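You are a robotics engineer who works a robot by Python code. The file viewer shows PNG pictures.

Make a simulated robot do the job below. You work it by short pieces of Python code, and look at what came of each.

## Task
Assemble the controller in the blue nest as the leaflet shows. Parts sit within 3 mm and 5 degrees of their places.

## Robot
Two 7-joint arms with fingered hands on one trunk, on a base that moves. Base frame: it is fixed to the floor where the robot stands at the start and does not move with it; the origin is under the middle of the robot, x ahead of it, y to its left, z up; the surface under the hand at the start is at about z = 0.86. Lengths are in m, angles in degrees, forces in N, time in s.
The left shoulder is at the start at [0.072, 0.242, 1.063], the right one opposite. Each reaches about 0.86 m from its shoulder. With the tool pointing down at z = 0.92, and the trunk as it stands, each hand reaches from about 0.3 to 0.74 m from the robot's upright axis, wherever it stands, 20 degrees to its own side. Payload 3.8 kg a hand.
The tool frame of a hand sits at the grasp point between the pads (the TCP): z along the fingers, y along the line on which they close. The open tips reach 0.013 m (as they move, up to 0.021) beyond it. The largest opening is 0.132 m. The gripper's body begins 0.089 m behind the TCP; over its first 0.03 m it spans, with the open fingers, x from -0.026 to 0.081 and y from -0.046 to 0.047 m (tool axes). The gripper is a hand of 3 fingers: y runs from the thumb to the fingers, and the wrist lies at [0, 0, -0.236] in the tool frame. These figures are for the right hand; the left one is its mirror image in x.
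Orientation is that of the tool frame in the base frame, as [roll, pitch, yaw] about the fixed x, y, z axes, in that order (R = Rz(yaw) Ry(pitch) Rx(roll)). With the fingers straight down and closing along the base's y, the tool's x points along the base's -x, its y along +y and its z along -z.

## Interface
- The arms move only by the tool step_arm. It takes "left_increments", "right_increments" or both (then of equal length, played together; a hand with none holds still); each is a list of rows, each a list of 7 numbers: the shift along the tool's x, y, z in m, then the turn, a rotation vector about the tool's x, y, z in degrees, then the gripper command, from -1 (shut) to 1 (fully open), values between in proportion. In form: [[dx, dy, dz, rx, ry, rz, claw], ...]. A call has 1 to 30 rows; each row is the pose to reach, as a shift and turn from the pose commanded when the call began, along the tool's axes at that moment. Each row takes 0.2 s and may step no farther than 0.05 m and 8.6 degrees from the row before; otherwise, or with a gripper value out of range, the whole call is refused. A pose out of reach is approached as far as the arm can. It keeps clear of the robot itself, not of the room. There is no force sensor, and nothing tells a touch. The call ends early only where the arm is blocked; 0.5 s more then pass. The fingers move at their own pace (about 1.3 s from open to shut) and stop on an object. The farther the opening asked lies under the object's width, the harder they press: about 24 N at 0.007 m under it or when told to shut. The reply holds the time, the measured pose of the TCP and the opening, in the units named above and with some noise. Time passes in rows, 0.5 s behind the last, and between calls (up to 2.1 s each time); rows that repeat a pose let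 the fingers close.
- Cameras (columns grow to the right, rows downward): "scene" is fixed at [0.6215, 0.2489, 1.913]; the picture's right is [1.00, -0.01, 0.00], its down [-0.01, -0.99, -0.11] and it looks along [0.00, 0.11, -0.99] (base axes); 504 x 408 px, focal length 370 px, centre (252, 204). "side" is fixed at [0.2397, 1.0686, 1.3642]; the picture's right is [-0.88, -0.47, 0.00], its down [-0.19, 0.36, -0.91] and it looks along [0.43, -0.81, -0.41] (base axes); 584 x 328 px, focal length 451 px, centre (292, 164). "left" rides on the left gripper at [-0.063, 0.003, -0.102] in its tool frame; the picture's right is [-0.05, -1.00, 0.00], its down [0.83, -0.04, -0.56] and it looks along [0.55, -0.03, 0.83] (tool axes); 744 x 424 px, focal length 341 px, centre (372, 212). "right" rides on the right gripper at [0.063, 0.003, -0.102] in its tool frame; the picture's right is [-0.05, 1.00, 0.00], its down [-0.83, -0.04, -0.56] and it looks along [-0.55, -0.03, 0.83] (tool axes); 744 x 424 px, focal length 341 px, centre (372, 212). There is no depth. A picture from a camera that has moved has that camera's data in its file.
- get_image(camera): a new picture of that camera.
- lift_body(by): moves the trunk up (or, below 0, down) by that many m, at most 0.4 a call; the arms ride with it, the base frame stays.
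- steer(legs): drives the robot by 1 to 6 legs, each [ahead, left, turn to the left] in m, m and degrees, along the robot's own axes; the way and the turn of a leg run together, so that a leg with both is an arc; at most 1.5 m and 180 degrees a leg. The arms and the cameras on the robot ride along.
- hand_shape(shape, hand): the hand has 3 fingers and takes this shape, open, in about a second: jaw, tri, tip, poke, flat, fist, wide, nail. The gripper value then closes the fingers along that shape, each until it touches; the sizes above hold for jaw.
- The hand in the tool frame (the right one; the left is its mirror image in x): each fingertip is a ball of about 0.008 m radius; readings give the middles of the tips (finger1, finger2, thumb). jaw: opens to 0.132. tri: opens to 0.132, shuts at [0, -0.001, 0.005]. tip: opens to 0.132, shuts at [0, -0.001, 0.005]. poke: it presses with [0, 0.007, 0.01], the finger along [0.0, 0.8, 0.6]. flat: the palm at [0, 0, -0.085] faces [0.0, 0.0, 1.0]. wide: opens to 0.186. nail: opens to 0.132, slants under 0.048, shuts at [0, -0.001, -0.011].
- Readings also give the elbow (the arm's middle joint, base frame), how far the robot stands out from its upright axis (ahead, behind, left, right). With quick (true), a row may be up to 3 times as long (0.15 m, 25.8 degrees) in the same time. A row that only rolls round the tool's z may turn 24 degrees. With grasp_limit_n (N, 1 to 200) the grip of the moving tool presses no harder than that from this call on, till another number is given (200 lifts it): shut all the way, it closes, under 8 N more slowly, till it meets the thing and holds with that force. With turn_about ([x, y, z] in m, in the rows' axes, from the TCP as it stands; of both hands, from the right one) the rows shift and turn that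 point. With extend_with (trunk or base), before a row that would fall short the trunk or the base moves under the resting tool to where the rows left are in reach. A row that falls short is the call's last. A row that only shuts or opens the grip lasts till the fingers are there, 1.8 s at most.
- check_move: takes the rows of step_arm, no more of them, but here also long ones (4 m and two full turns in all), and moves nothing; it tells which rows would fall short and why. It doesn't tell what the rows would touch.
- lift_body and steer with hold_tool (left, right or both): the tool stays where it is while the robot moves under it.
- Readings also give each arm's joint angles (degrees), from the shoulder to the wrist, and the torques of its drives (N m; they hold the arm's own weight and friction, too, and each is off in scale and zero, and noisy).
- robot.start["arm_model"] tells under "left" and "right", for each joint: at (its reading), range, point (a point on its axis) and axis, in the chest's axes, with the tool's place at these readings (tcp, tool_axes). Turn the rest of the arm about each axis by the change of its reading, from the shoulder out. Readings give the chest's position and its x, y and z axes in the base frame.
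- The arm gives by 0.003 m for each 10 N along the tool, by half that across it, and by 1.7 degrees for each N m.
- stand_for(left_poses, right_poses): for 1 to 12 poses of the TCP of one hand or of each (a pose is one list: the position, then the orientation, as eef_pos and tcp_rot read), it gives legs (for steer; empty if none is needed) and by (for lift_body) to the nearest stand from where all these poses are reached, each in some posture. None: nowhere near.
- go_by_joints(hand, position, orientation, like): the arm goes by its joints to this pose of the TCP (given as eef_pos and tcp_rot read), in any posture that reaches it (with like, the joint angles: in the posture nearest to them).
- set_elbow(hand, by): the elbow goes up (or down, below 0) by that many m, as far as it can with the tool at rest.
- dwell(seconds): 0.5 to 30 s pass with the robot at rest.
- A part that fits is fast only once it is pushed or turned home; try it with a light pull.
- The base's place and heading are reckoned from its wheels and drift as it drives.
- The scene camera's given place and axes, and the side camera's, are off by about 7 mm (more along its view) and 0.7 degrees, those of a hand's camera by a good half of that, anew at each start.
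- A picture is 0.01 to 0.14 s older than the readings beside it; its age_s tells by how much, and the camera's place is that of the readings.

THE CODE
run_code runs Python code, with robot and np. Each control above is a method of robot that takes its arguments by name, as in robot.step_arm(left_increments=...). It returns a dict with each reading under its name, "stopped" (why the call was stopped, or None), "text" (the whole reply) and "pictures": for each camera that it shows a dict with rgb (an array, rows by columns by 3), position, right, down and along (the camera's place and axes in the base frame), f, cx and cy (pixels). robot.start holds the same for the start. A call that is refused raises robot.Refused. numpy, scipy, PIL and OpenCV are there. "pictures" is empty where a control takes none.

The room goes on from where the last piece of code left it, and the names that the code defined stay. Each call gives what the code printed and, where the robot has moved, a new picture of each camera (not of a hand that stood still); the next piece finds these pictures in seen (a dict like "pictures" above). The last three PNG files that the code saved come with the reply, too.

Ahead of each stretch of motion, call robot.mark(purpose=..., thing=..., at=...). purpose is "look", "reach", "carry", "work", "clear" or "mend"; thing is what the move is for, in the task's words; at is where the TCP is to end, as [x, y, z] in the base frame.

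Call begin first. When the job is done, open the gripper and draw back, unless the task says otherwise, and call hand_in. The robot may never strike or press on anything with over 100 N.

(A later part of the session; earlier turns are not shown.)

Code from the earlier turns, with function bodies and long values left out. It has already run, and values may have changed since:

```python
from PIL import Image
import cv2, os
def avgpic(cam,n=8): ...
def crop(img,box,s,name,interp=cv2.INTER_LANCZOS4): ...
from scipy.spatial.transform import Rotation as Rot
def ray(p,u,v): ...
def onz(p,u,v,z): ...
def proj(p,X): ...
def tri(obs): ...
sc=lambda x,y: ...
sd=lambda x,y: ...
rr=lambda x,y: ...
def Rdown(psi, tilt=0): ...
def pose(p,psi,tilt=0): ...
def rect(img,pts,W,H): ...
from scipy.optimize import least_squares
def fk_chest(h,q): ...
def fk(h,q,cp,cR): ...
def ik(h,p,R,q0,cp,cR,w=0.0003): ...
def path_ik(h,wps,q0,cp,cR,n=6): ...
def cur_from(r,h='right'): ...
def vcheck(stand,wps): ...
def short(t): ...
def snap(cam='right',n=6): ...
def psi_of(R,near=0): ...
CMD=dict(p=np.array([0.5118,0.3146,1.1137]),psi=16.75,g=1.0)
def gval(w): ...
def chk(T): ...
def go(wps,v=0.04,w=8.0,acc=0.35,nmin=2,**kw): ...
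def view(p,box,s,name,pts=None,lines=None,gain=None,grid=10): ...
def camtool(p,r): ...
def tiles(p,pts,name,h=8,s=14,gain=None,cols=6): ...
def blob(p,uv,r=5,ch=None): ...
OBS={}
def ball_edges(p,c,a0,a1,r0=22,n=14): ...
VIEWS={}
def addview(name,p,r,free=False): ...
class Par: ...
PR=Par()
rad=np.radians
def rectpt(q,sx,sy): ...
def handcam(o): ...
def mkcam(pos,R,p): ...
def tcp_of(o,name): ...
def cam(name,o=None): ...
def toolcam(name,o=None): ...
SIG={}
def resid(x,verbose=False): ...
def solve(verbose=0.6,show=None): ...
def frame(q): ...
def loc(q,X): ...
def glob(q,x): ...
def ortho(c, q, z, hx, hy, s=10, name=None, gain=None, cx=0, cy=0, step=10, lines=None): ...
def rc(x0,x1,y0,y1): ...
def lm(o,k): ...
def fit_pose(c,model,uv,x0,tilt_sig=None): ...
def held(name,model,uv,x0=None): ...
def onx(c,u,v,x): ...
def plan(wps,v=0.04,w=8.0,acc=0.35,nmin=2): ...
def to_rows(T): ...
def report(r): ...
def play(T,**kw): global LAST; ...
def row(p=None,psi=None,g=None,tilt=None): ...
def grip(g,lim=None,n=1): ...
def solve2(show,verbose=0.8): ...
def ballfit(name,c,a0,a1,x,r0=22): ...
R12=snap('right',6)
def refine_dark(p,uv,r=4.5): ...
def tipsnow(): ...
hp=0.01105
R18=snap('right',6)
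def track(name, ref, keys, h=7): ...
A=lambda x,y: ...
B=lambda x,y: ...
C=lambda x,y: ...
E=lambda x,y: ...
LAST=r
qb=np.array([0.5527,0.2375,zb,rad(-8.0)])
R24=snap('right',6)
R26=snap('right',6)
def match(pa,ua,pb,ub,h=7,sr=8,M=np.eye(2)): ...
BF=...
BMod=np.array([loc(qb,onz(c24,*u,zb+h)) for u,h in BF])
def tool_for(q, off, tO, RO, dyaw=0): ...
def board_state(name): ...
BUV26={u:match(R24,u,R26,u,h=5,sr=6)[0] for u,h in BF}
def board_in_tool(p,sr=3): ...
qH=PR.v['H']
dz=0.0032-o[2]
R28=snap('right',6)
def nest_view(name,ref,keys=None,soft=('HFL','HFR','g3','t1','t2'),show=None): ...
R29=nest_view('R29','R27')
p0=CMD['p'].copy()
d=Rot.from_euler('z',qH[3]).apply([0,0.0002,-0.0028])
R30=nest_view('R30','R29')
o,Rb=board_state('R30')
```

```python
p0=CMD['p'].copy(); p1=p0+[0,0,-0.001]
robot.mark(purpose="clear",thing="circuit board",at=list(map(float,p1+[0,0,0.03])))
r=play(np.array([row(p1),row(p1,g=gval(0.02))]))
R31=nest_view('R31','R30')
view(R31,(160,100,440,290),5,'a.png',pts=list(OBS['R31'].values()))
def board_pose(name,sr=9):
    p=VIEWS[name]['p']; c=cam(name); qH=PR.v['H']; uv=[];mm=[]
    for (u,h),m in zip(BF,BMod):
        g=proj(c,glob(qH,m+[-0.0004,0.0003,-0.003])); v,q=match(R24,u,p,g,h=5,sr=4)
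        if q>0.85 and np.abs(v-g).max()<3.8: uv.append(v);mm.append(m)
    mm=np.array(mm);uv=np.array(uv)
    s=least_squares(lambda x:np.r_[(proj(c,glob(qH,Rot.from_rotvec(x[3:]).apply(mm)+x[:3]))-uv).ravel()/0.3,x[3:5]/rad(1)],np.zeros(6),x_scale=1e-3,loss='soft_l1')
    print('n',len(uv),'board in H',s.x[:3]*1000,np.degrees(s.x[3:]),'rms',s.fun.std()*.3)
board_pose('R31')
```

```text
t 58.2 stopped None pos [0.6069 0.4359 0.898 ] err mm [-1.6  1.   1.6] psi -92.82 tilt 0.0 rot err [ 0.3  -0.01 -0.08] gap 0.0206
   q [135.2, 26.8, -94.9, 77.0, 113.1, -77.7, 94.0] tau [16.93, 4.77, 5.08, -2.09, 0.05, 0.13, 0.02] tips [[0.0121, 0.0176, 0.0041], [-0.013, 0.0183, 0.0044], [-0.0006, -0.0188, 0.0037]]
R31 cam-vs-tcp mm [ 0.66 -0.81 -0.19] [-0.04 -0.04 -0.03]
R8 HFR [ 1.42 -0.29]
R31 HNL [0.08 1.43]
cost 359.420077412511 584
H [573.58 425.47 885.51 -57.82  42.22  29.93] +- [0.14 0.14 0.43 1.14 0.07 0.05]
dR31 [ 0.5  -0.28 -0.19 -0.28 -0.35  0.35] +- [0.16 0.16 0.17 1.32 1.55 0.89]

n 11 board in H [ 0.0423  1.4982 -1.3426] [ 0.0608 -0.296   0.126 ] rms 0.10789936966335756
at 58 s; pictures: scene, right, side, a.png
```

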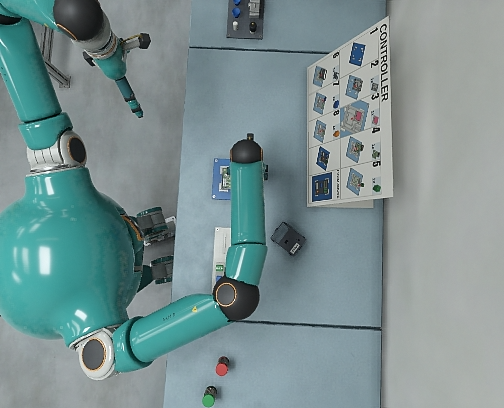

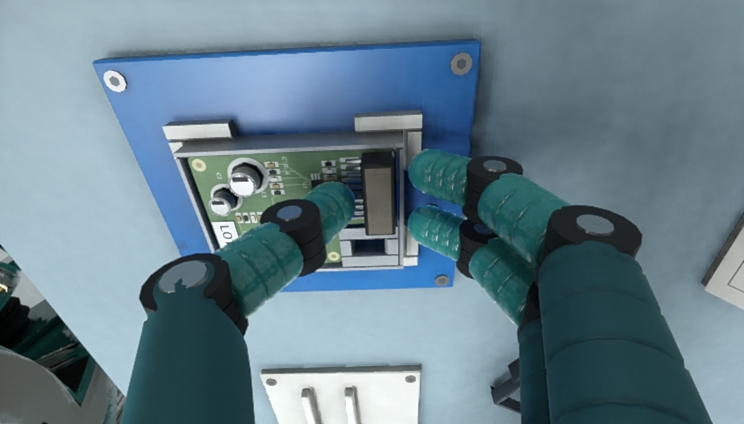

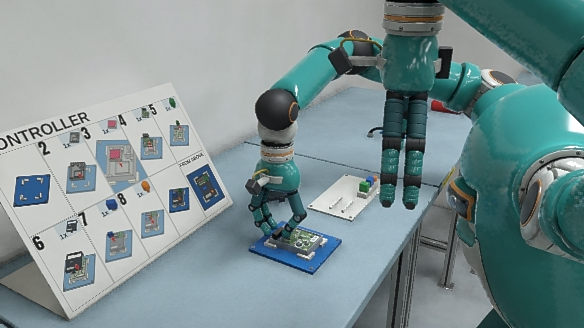

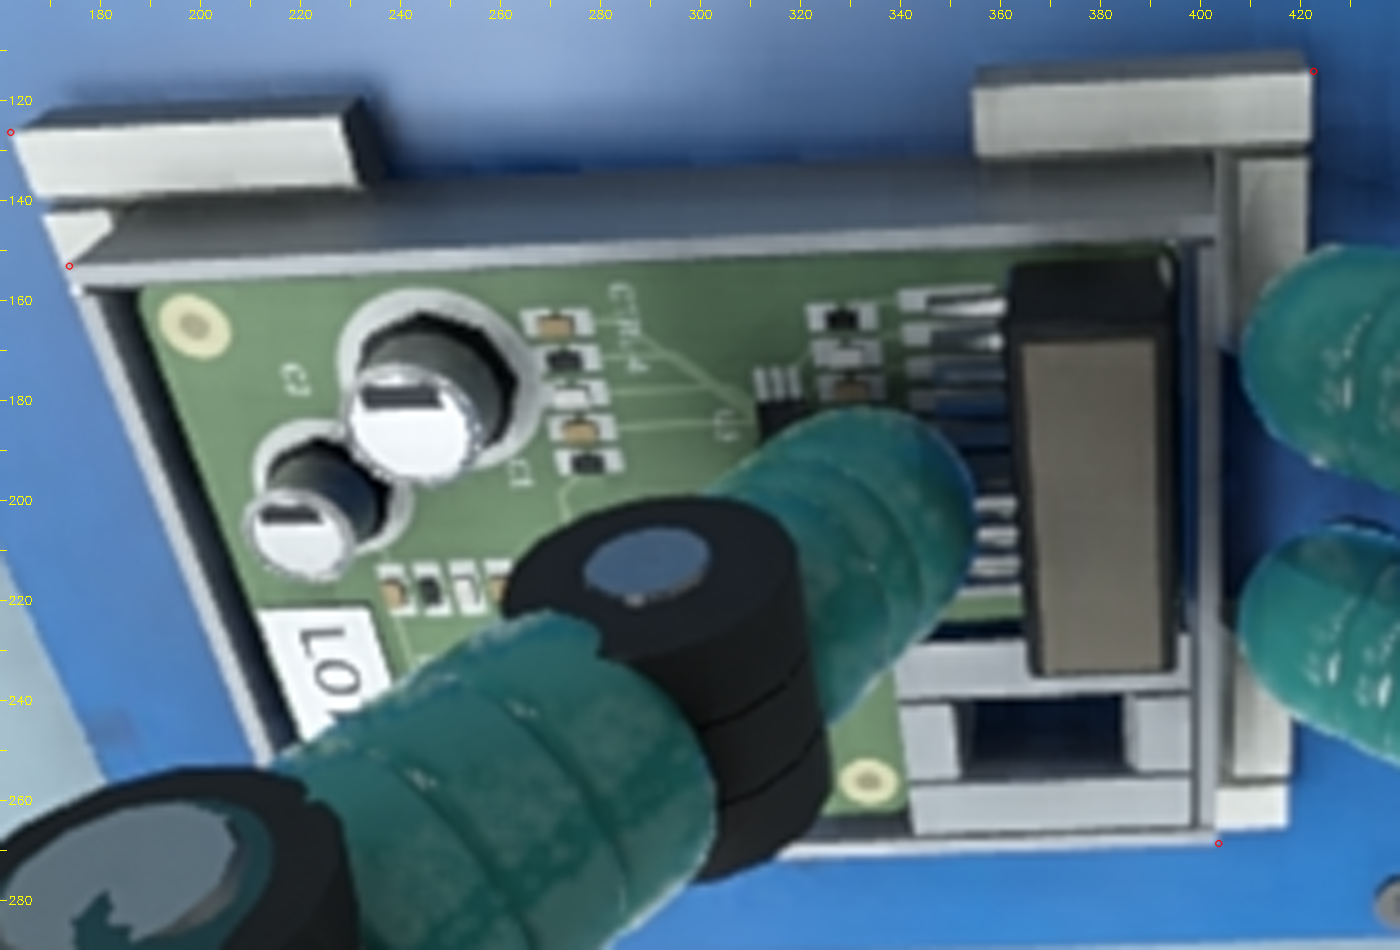

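```python
qH=PR.v['H']; c8,c18,c21=cam('R8'),cam('R18'),cam('R21')
for k,o in dict(postNL=[(c8,340.8,216),(c18,428.5,133),(c21,437.5,145)],postNR=[(c8,415.2,212.5),(c18,318.2,138.5),(c21,315,150.5)],postMid=[(c8,362,92),(c18,388.2,263.5),(c21,391,284.3)]).items():
    X,e=tri(o); print(k,loc(qH,X)*1000,e)
PK=[(344,179.3),(407,175),(409,227),(350,230.3)]
x,e=fit_pose(c21,np.array([[-hp,-hp,0],[-hp,hp,0],[hp,hp,0],[hp,-hp,0]]),PK,np.r_[glob(qH,[-0.01,0,-0.006]),0,0,qH[3]],tilt_sig=0.3); print('pad',loc(qH,x[:3])*1000)
# board thickness from its dark edge
c12=cam('R12')
for dz in (0,0.0016,0.0025,0.0035): print(dz,proj(c12,glob(qb,[-0.0,-0.027,-dz])),proj(c18,glob(qb,[0.02,0.0267,-dz])))
a=view(R12,(565,90,615,140),12,None,lines=[proj(c12,glob(qb,np.array([[-0.003,-0.027,-dz],[0.003,-0.027,-dz]]))) for dz in (0,0.0016,0.0032)])
b=view(R18,(0,225,50,275),12,None,lines=[proj(c18,glob(qb,np.array([[0.02,0.0267,-dz],[0.026,0.0267,-dz]]))) for dz in (0,0.0016,0.0032)])
Image.fromarray(np.hstack([a,b])).save('a.png')
```

```text
postNL [-31.9307  19.7909  -4.9489] [array([-1. ,  0.2]), array([-0.5,  0.2]), array([-1.1, -0.2])]
postNR [-31.8149 -19.7438  -4.9624] [array([0.6, 0.1]), array([ 0.7, -0. ]), array([ 0.2, -0. ])]
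postMid [30.1841  3.9604 -5.1573] [array([-0.4,  0.1]), array([-0.2,  0.4]), array([-0.2, -0.4])]
pad [-9.6691 -0.1726 -5.741 ]
0 [585.7156 120.179 ] [ 15.218  243.8232]
0.0016 [583.675  118.9139] [ 18.2923 241.6208]
0.0025 [582.5444 118.2129] [ 19.9984 240.3985]
0.0035 [581.3023 117.4428] [ 21.875  239.0541]
at 58 s; pictures: a.png
```

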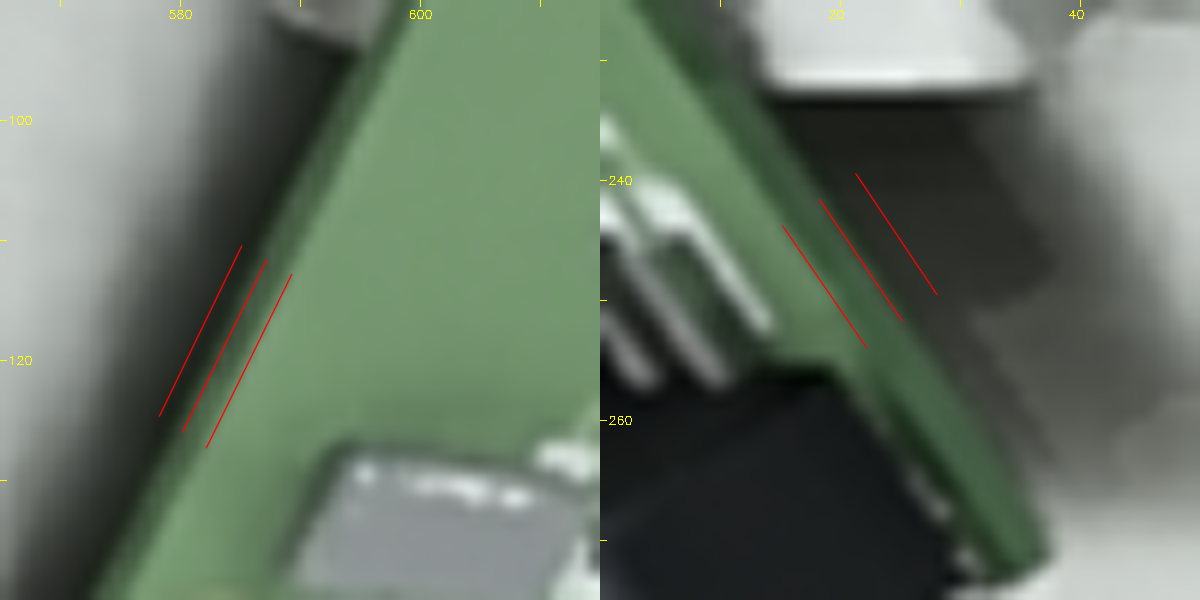

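```python
c8,c18,c12,c26,c31=cam('R8'),cam('R18'),cam('R12'),cam('R26'),cam('R31')
E=lambda x,y:(c8,620+x/7,80+y/7); F=lambda x,y:(c18,x/7,140+y/7)
for k,o in dict(barFarEndFar=[E(642,264),F(256,646)],barFarEndNear=[E(608,354),F(210,566)]).items():
    X,e=tri(o); print(k,X,X[2]-qb[2],e)
view(R26,(235,95,365,165),10,'a.png',gain=(60,255))
view(R31,(250,355,440,424),8,'b.png')
view(R31,(290,130,440,280),9,'c.png',gain=(0,200,0.7))
```

```text
barFarEndFar [0.5733 0.2709 0.8747] -0.003629160676806742 [array([1.1, 0.3]), array([ 1.2, -0.3])]
barFarEndNear [0.5673 0.2709 0.8744] -0.0038791181430495314 [array([-0.2, -0.1]), array([-0.2,  0.1])]
at 58 s; pictures: a.png, b.png, c.png
```

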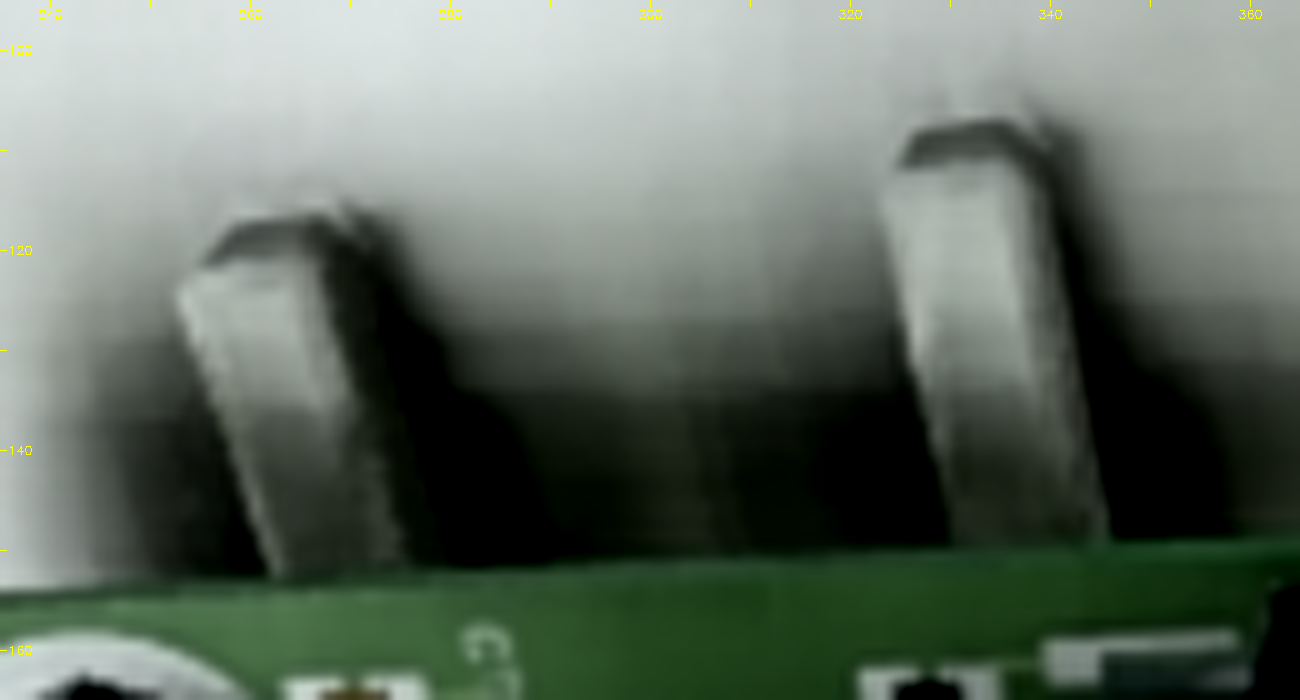

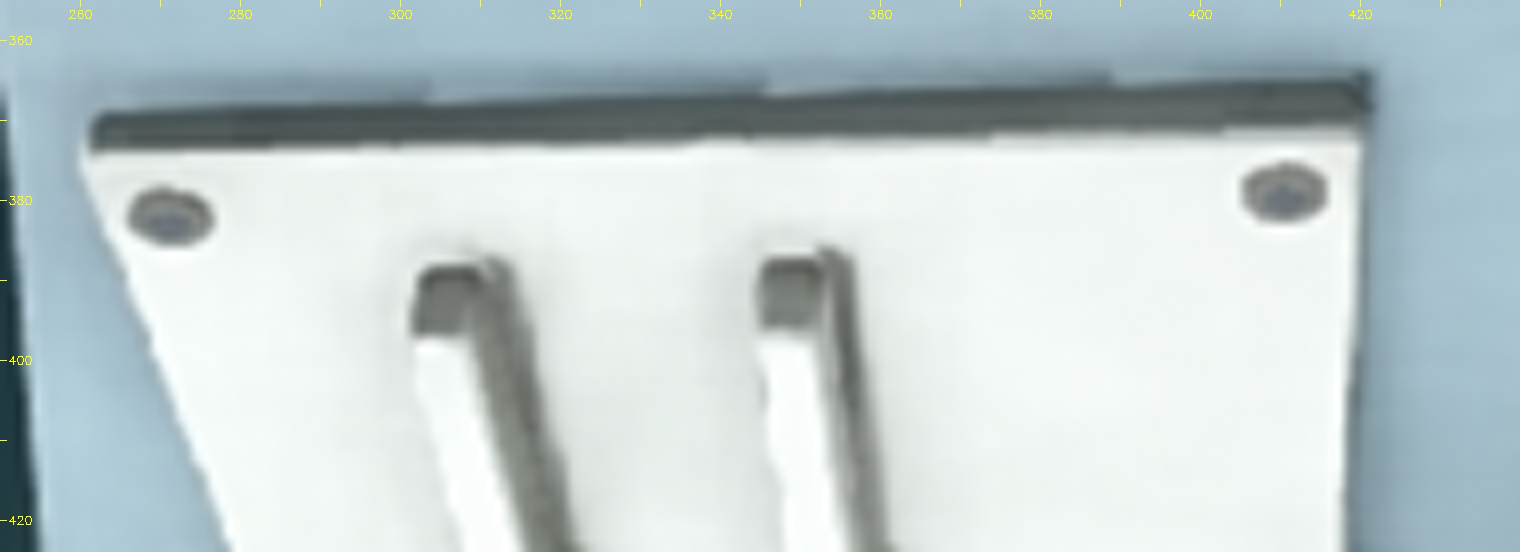

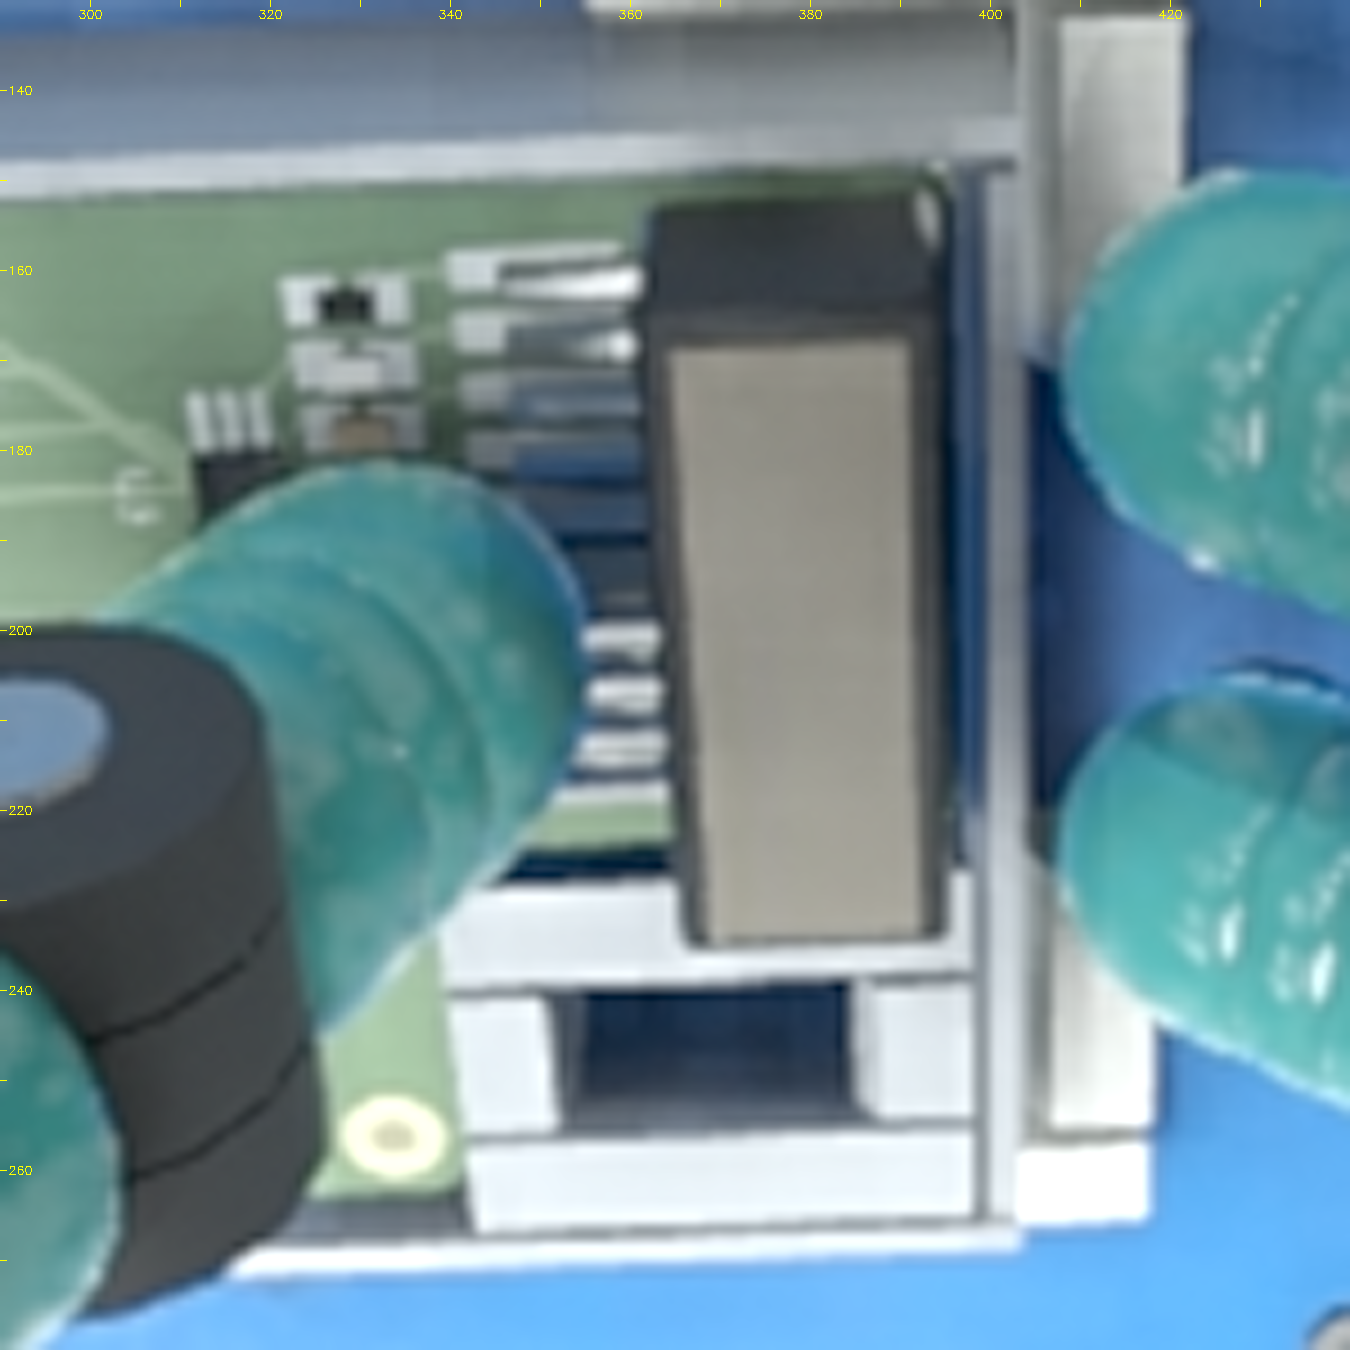

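```python
p0=CMD['p'].copy(); gs=PR.v['g_s2'].copy(); qt=PR.v['tray']
tgt=np.array([gs[0]+0.0005,gs[1],0.921])
robot.mark(purpose="reach",thing="green terminal block",at=[float(gs[0]),float(gs[1]),0.9013])
r=go([(p0+[-0.001,-0.003,0.028],None,None),([0.57,0.31,0.945],-93.25,gval(0.034)),(tgt+[0.003,0.012,0.012],-93.25,None),(tgt,-93.25,None)],v=0.035,acc=0.35,grasp_limit_n=200)
R32=snap('right',6); addview('R32',R32,LAST); c32=cam('R32')
view(R32,(270,80,500,330),6,'a.png',pts=[proj(c32,lm(PR.v,k)) for k in ('g_s1','g_s2','g_s3','t3','t4')])
```

```text
11 rows
t 60.7 stopped None pos [0.5275 0.1748 0.922 ] err mm [0.4 0.5 1. ] psi -93.25 tilt 0.0 rot err [ 0.21  0.19 -0.15] gap 0.035
   q [138.1, 73.9, -94.1, 136.8, 109.9, -75.5, 107.6] tau [10.53, -0.4, 4.34, -2.24, 0.13, 0.04, -0.01] tips [[0.0122, 0.0252, 0.0048], [-0.0115, 0.0252, 0.0049], [0.0007, -0.0262, 0.0035]]
R32 cam-vs-tcp mm [-0.93 -0.42  0.98] [-0.  -0.1 -0.1]
at 61 s; pictures: scene, right, side, a.png
```

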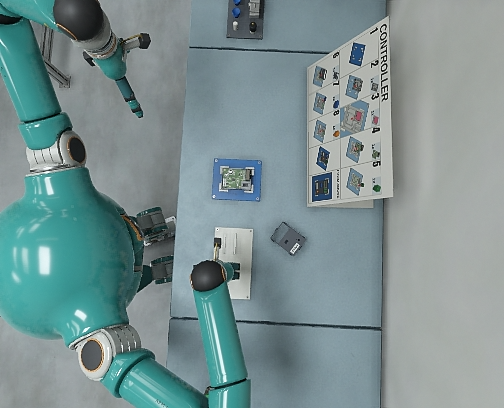

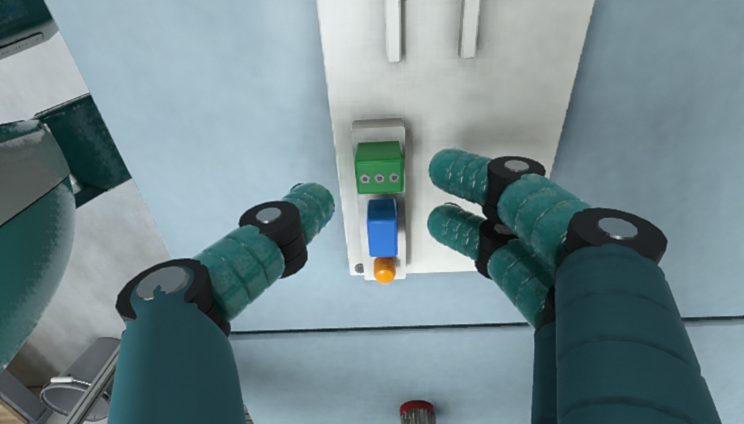

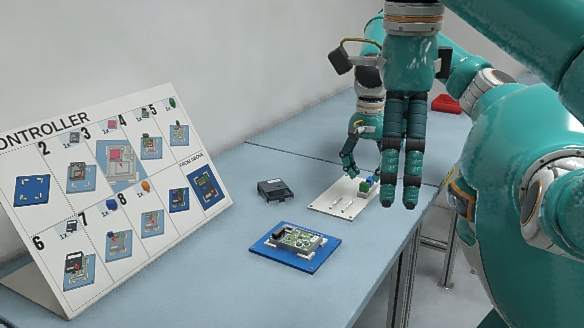

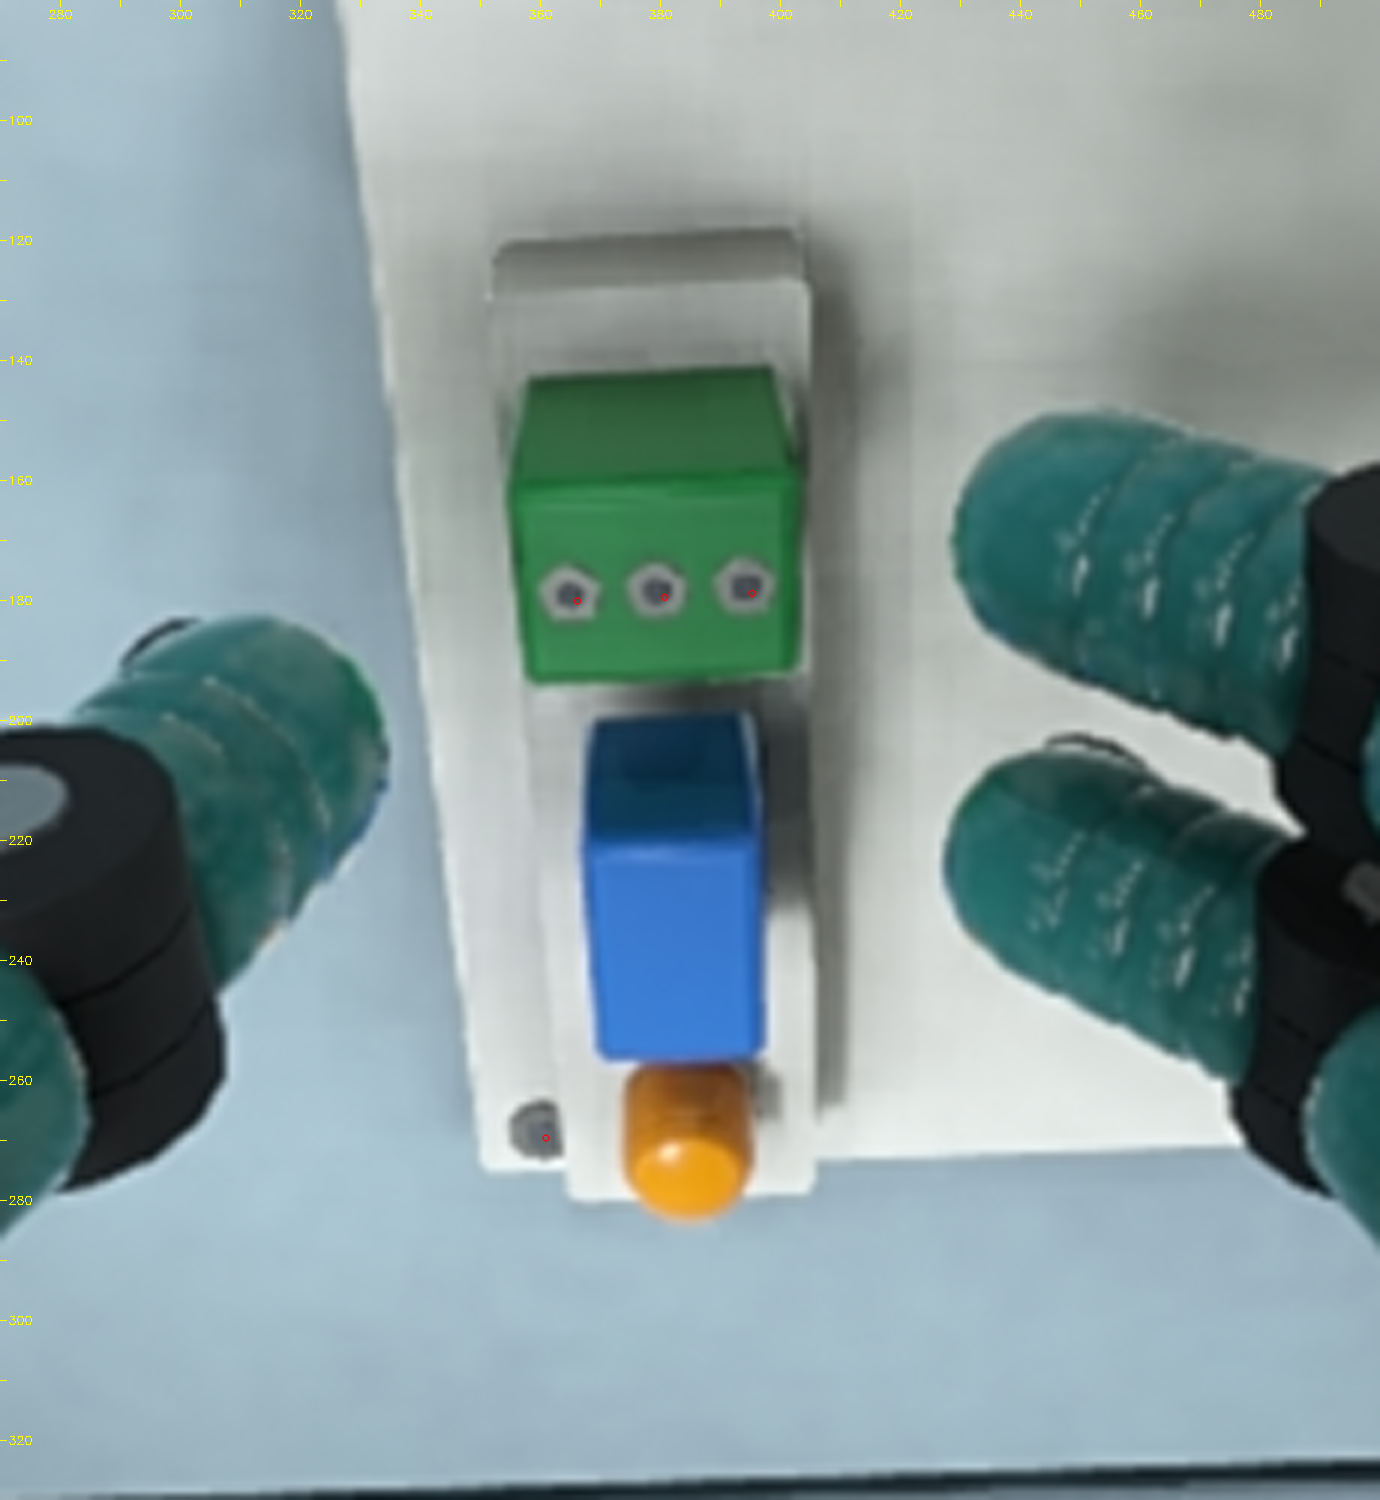

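```python
import time
OBS['R32']={'g_s1':refine_dark(R32,(365,179.3),3.5),'g_s2':refine_dark(R32,(379.6,178.6),3.5),'g_s3':refine_dark(R32,(394.3,177.8),3.5),'t4':(359.8,268.8)}
t0=time.time(); solve2(['X','g_s1','g_s2','g_s3','dR32'],1.5); print(time.time()-t0)
def boxpts(q,hx,hy,z0,z1,b=0.0008):
    pts=[]
    for sx in (-1,1):
        for sy in (-1,1):
            for z,sz in ((z0,-1),(z1,1)):
                pts+=[[sx*hx,sy*(hy-b),z-sz*b],[sx*(hx-b),sy*hy,z-sz*b],[sx*(hx-b),sy*(hy-b),z]]
    return glob(q,np.array(pts))
def hull(c,X):
    uv=proj(c,X).astype(np.float32); h=cv2.convexHull(uv)[:,0]; return np.vstack([h,h[:1]])
def mask_edge(p,kind,box):
    im=p['f32']; R_,G_,B_=im[...,0],im[...,1],im[...,2]; S_=R_+G_+B_+30
    f={'g':(G_-R_)/S_+(G_-B_)/S_,'b':(B_-R_)/S_+(B_-G_)/S_,'o':(R_-B_)/S_*1.2}[kind]
    x0,y0,x1,y1=box; w=cv2.resize(f[y0:y1,x0:x1],None,fx=6,fy=6,interpolation=cv2.INTER_CUBIC)
    m=(w>{'g':0.12,'b':0.17,'o':0.2}[kind]).astype(np.uint8)
    cs,_=cv2.findContours(m,cv2.RETR_EXTERNAL,cv2.CHAIN_APPROX_NONE); c=max(cs,key=cv2.contourArea)[:,0]
    return (c[::12]+0.5)/6+[x0,y0]
def sdist(H,pts):
    a=H[:-1];d=H[1:]-a;n=np.c_[d[:,1],-d[:,0]];n/=np.linalg.norm(n,axis=1)[:,None]+1e-9
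    n*=np.sign(((a-a.mean(0))*n).sum(1))[:,None]
    return ((pts[:,None]-a[None])*n[None]).sum(2).max(1)
OBS['R15']=track('R15','R11',['g_s1','g_s2','g_s3','bh1','bh2']);OBS['R15']['t3']=(290.8,277.3); solve2(['dR15'],1.5)
def fitbox(kind,x0,views,model=boxpts):
    E=[]
    for n in views:
        c=cam(n); h=hull(c,model([x0[0],x0[1],0,x0[2]],*x0[3:])); b=[max(0,int(h[:,0].min())-5),max(0,int(h[:,1].min())-5),int(h[:,0].max())+6,int(h[:,1].max())+6]
        e=mask_edge(VIEWS[n]['p'],kind,b); e=e[np.abs(sdist(h,e))<3.5]; E.append((c,e,b,n))
    f=lambda x:np.concatenate([sdist(hull(c,model([x[0],x[1],0,x[2]],*x[3:])),e) for c,e,b,n in E])
    s=least_squares(f,x0,x_scale=1e-3,loss='soft_l1',f_scale=0.4,diff_step=None,jac='3-point') if False else least_squares(lambda y:f(x0+(y-1)*1e-3),np.ones(len(x0)),diff_step=0.03,loss='soft_l1',f_scale=0.4)
    x=x0+(s.x-1)*1e-3; print(kind,x*1000,'rms',s.fun.std())
    ims=[cv2.resize(view(VIEWS[n]['p'],b,5,None,lines=[hull(c,model([x[0],x[1],0,x[2]],*x[3:]))],grid=0),(300,300)) for c,e,b,n in E]
    return x,np.hstack(ims)
gs=PR.v['g_s2']
GB,a=fitbox('g',np.array([gs[0],gs[1],-0.057,0.0097,0.008,0.879,0.9008]),['R9','R11','R15','R24','R32'])
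BB,b=fitbox('b',np.array([0.5249,0.1415,-0.057,0.0066,0.011,0.879,0.900]),['R9','R11','R15','R24','R32'])
Image.fromarray(np.vstack([a,b])).save('a.png')
P,Rr=tcp_of(PR.v,'R32'); print(P,CMD['p'],Rr.inv().apply([GB[0],GB[1],GB[6]]-P)*1000,psi_of(Rr))
```

```text
cost 362.95296778701294 592
X [ 2.55 -2.98 -1.49  5.78 -3.54  0.84] +- [0.15 0.16 0.42 0.65 0.79 0.82]
g_s1 [520.52 174.72 900.93] +- [0.17 0.18 0.44]
g_s2 [526.53 174.35 900.95] +- [0.17 0.18 0.44]
g_s3 [532.54 174.01 900.96] +- [0.17 0.18 0.44]
dR32 [ 0.34 -0.32  0.16 -0.6  -0.36  0.86] +- [0.19 0.25 0.34 1.59 1.71 1.6 ]

7.664746284484863
cost 369.4727549593538 604
dR15 [-0.49  0.68  0.21 -0.03  0.33  0.58] +- [0.19 0.21 0.17 1.14 1.37 1.08]

g [526.5505 174.2156 -54.0176   9.7461   7.7058 880.0106 900.7957] rms 0.702073736960325
b [524.6843 141.4809 -56.2118   6.779   10.5975 879.8169 899.8494] rms 0.7196452793458173
[0.5274 0.1742 0.9227] [0.5271 0.1743 0.921 ] [-0.1087 -0.8085 21.8701] -93.40180470232092
at 61 s; pictures: a.png
```

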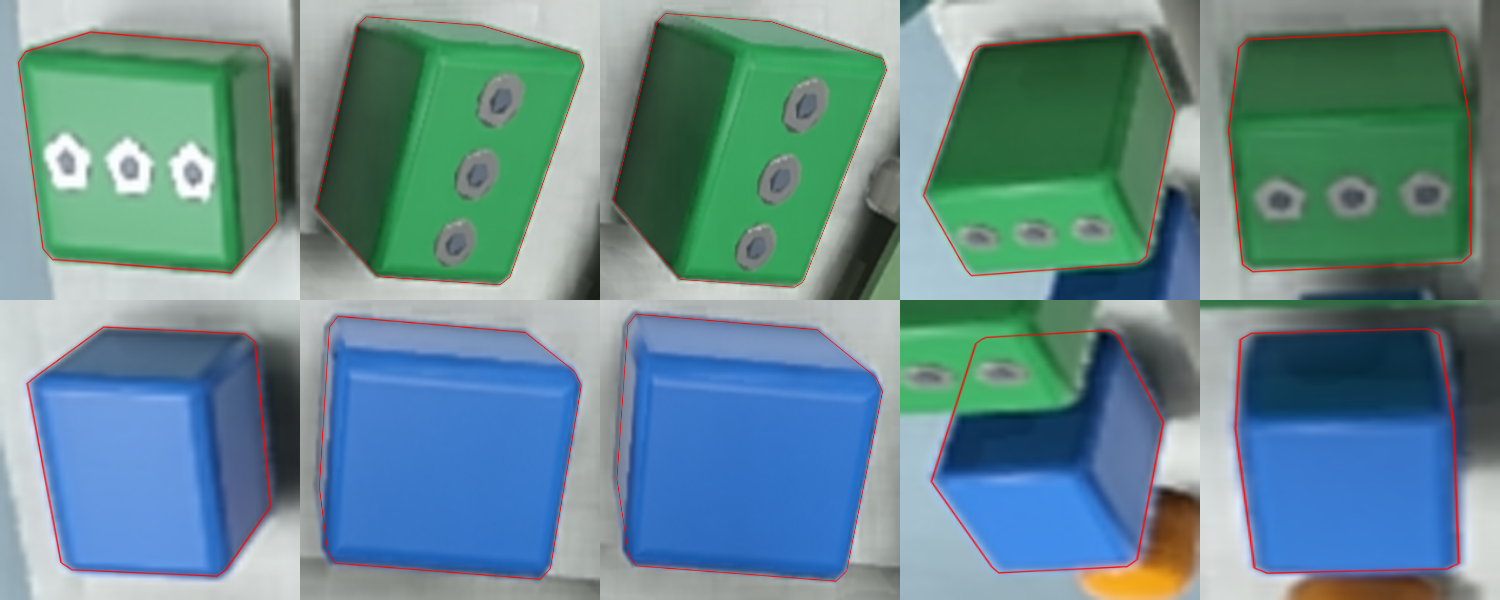

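```python
p0=CMD['p'].copy(); p1=p0+[-0.0002,0.0,-0.0211]; g1=gval(0.028)
r=play(np.array([row(p0+(p1-p0)*a,psi=-93.1,g=g1) for a in (0.25,0.6,0.88,1.0)]))
R33=snap('right',6); addview('R33',R33,LAST)
OBS['R33']=track('R33','R32',['g_s1','g_s2','g_s3','t4'])
def quickview(name):
    # solve only this view's pose against the fixed landmarks
    sg=np.array([.0005]*3+[rad(.1)]*3)
    def f(d):
        o=dict(PR.v); o['d'+name]=d; c=cam(name,o)
        return np.r_[np.concatenate([(proj(c,lm(o,k))-uv)/SIG.get((name,k),0.3) for k,uv in OBS[name].items()]),d/sg]
    s=least_squares(f,np.zeros(6),x_scale=1e-3,loss='soft_l1',f_scale=2)
    PR.add('d'+name,np.zeros(6),sg); PR.v['d'+name]=s.x
    print(name,'d',np.round(s.x*1000,2),'res px',{k:np.round(e*SIG.get((name,k),0.3),1).tolist() for k,e in zip(OBS[name],s.fun[:-6].reshape(-1,2)) if np.abs(e).max()>2},'n',len(OBS[name]))
    return tcp_of(PR.v,name)
P,Rr=quickview('R33'); print(P,CMD['p'],Rr.inv().apply([GB[0],GB[1],GB[6]]-P)*1000,psi_of(Rr))
```

```text
t 62.0 stopped None pos [0.5266 0.174  0.9005] err mm [-0.3 -0.3  0.6] psi -93.10 tilt 0.0 rot err [ 0.11  0.19 -0.3 ] gap 0.0284
   q [135.5, 72.7, -95.4, 137.5, 106.1, -73.6, 109.0] tau [10.47, 0.91, 4.27, -1.28, -0.06, 0.24, 0.07] tips [[0.0121, 0.0213, 0.0052], [-0.0111, 0.0219, 0.0051], [0.0005, -0.0237, 0.0045]]
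R33 cam-vs-tcp mm [0.12 1.01 2.45] [-0.04  0.    0.03]
R33 d [ 0.26  0.46 -0.22 -1.   -0.91  3.96] res px {'t4': [1.3, 0.2]} n 4
[0.5269 0.175  0.9015] [0.5269 0.1743 0.8999] [-0.765  -0.331   0.7132] -93.15972244553274
at 62 s; pictures: scene, right, side
```

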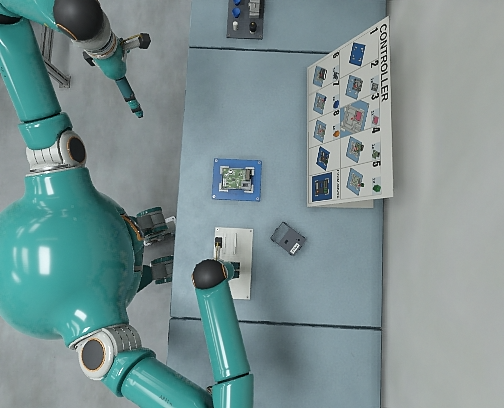

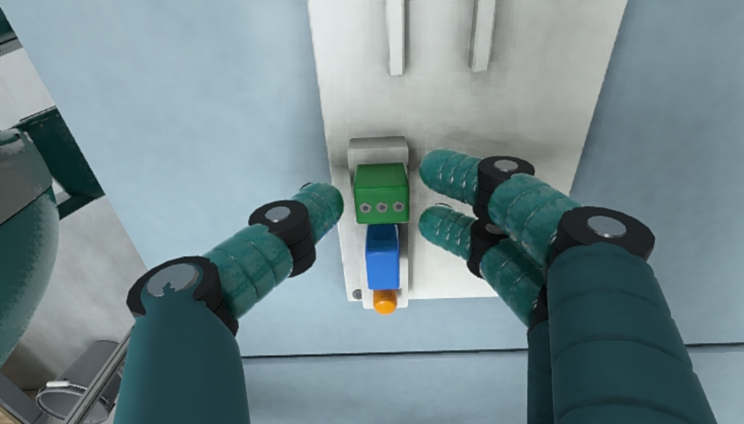

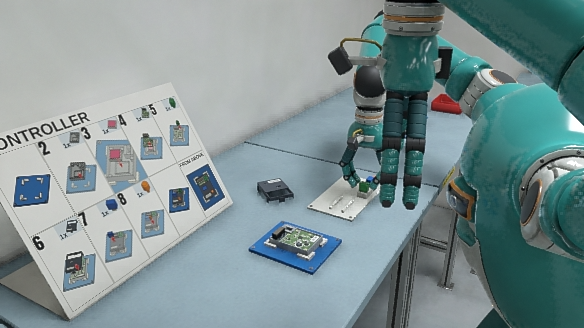

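```python
p1=CMD['p']+[0.0002,-0.0006,0]
r=play(np.array([row(p1),row(p1,g=-1)]),grasp_limit_n=12)
R34=snap('right',6); addview('R34',R34,LAST)
view(R34,(290,120,480,320),6,'a.png',pts=list(OBS['R33'].values()))
```

```text
t 63.2 stopped None pos [0.5277 0.173  0.9021] err mm [ 0.6 -0.7  2.2] psi -93.10 tilt 0.0 rot err [ 0.21  0.19 -0.3 ] gap 0.0164
   q [135.5, 72.9, -95.5, 137.6, 106.1, -73.7, 109.0] tau [10.41, 0.03, 4.32, -1.51, -0.01, 0.14, 0.05] tips [[0.0118, 0.0146, 0.0046], [-0.0121, 0.0144, 0.0049], [-0.0006, -0.0164, 0.0027]]
R34 cam-vs-tcp mm [ 0.65  0.88 -1.07] [-0.22  0.01 -0.03]
at 63 s; pictures: scene, right, side, a.png
```

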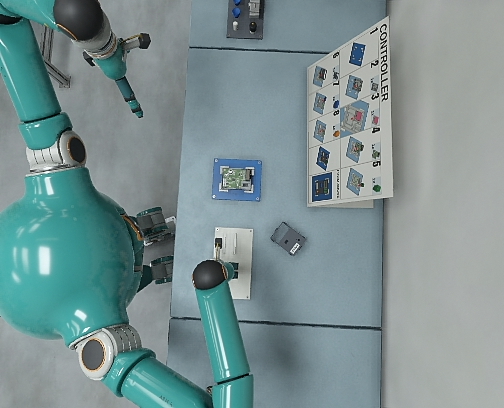

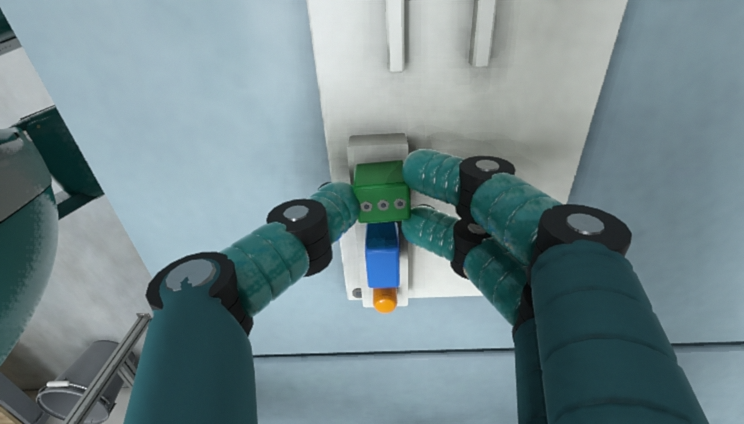

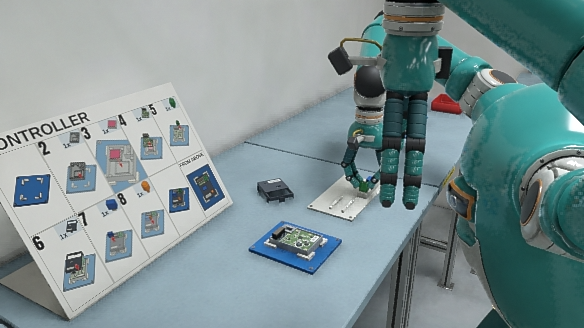

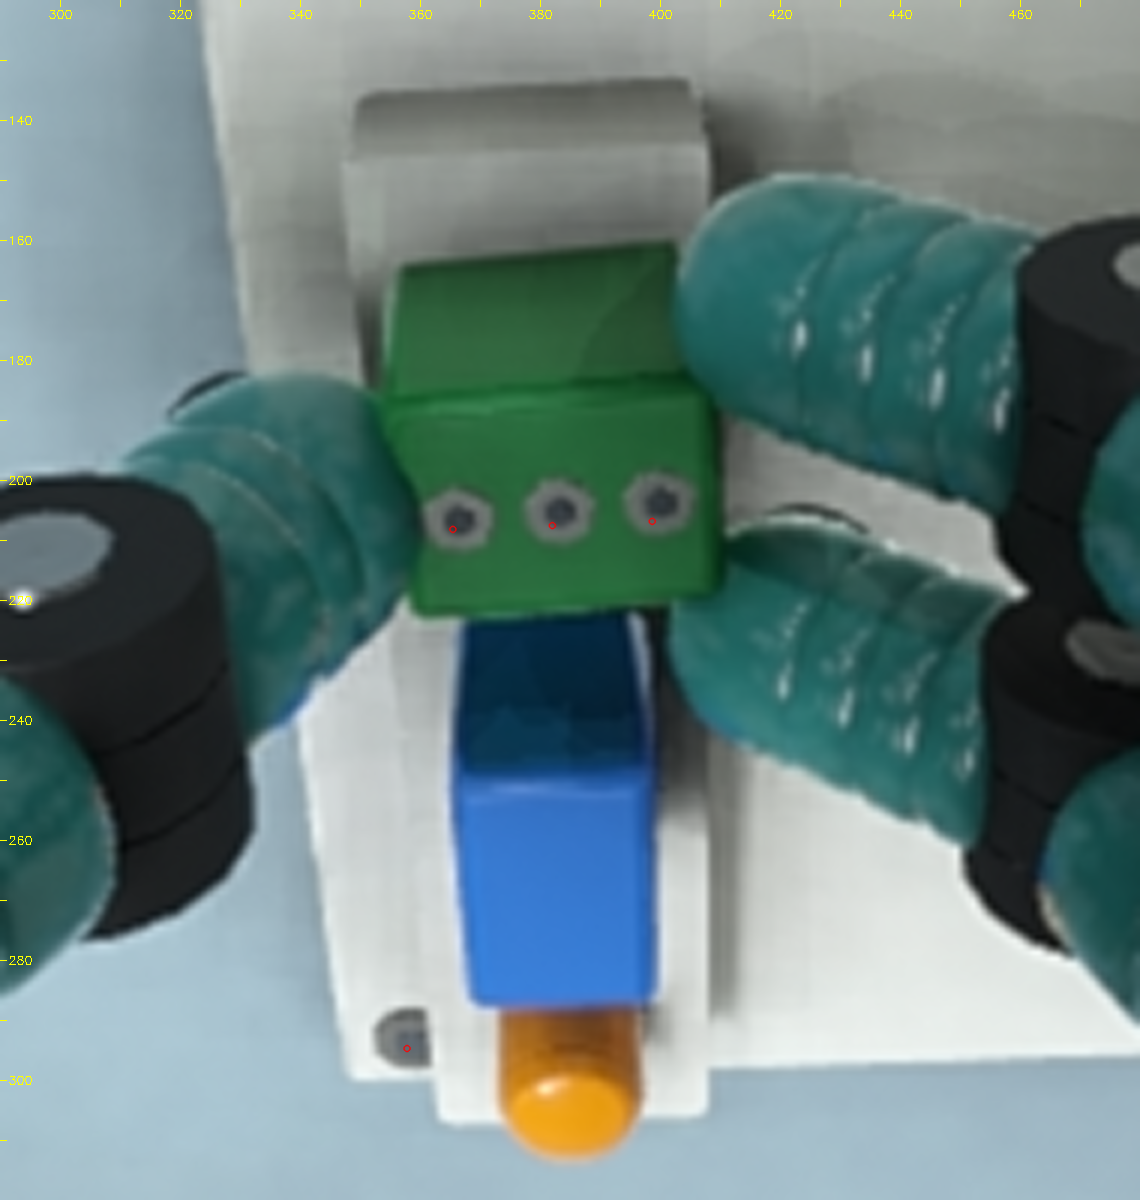

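```python
qH=PR.v['H']; sock=glob(qH,[0.0271,-0.0171,0])
robot.mark(purpose="carry",thing="green terminal block",at=[float(sock[0]),float(sock[1]),0.907])
p0=CMD['p'].copy()
r=play(np.array([row(p0+[0,0,dz]) for dz in (0.003,0.009,0.017,0.026,0.034)]))
R35=snap('right',6); addview('R35',R35,LAST)
view(R35,(290,90,480,290),6,'a.png',pts=list(OBS['R33'].values()))
D35=snap('side',8); view(D35,(335,145,390,205),18,'b.png')
```

```text
t 64.6 stopped None pos [0.5259 0.1744 0.9337] err mm [-1.2  0.7 -0.2] psi -93.10 tilt 0.0 rot err [ 0.21  0.19 -0.3 ] gap 0.0158
   q [140.2, 74.2, -93.9, 136.2, 112.3, -76.4, 106.8] tau [10.46, 0.27, 4.46, -2.32, 0.1, 0.04, -0.02] tips [[0.0118, 0.0146, 0.0046], [-0.0121, 0.0144, 0.0049], [0.0003, -0.0162, 0.0046]]
R35 cam-vs-tcp mm [-0.08 -0.85  1.98] [-0.18 -0.08 -0.04]
at 65 s; pictures: scene, right, side, a.png, b.png
```

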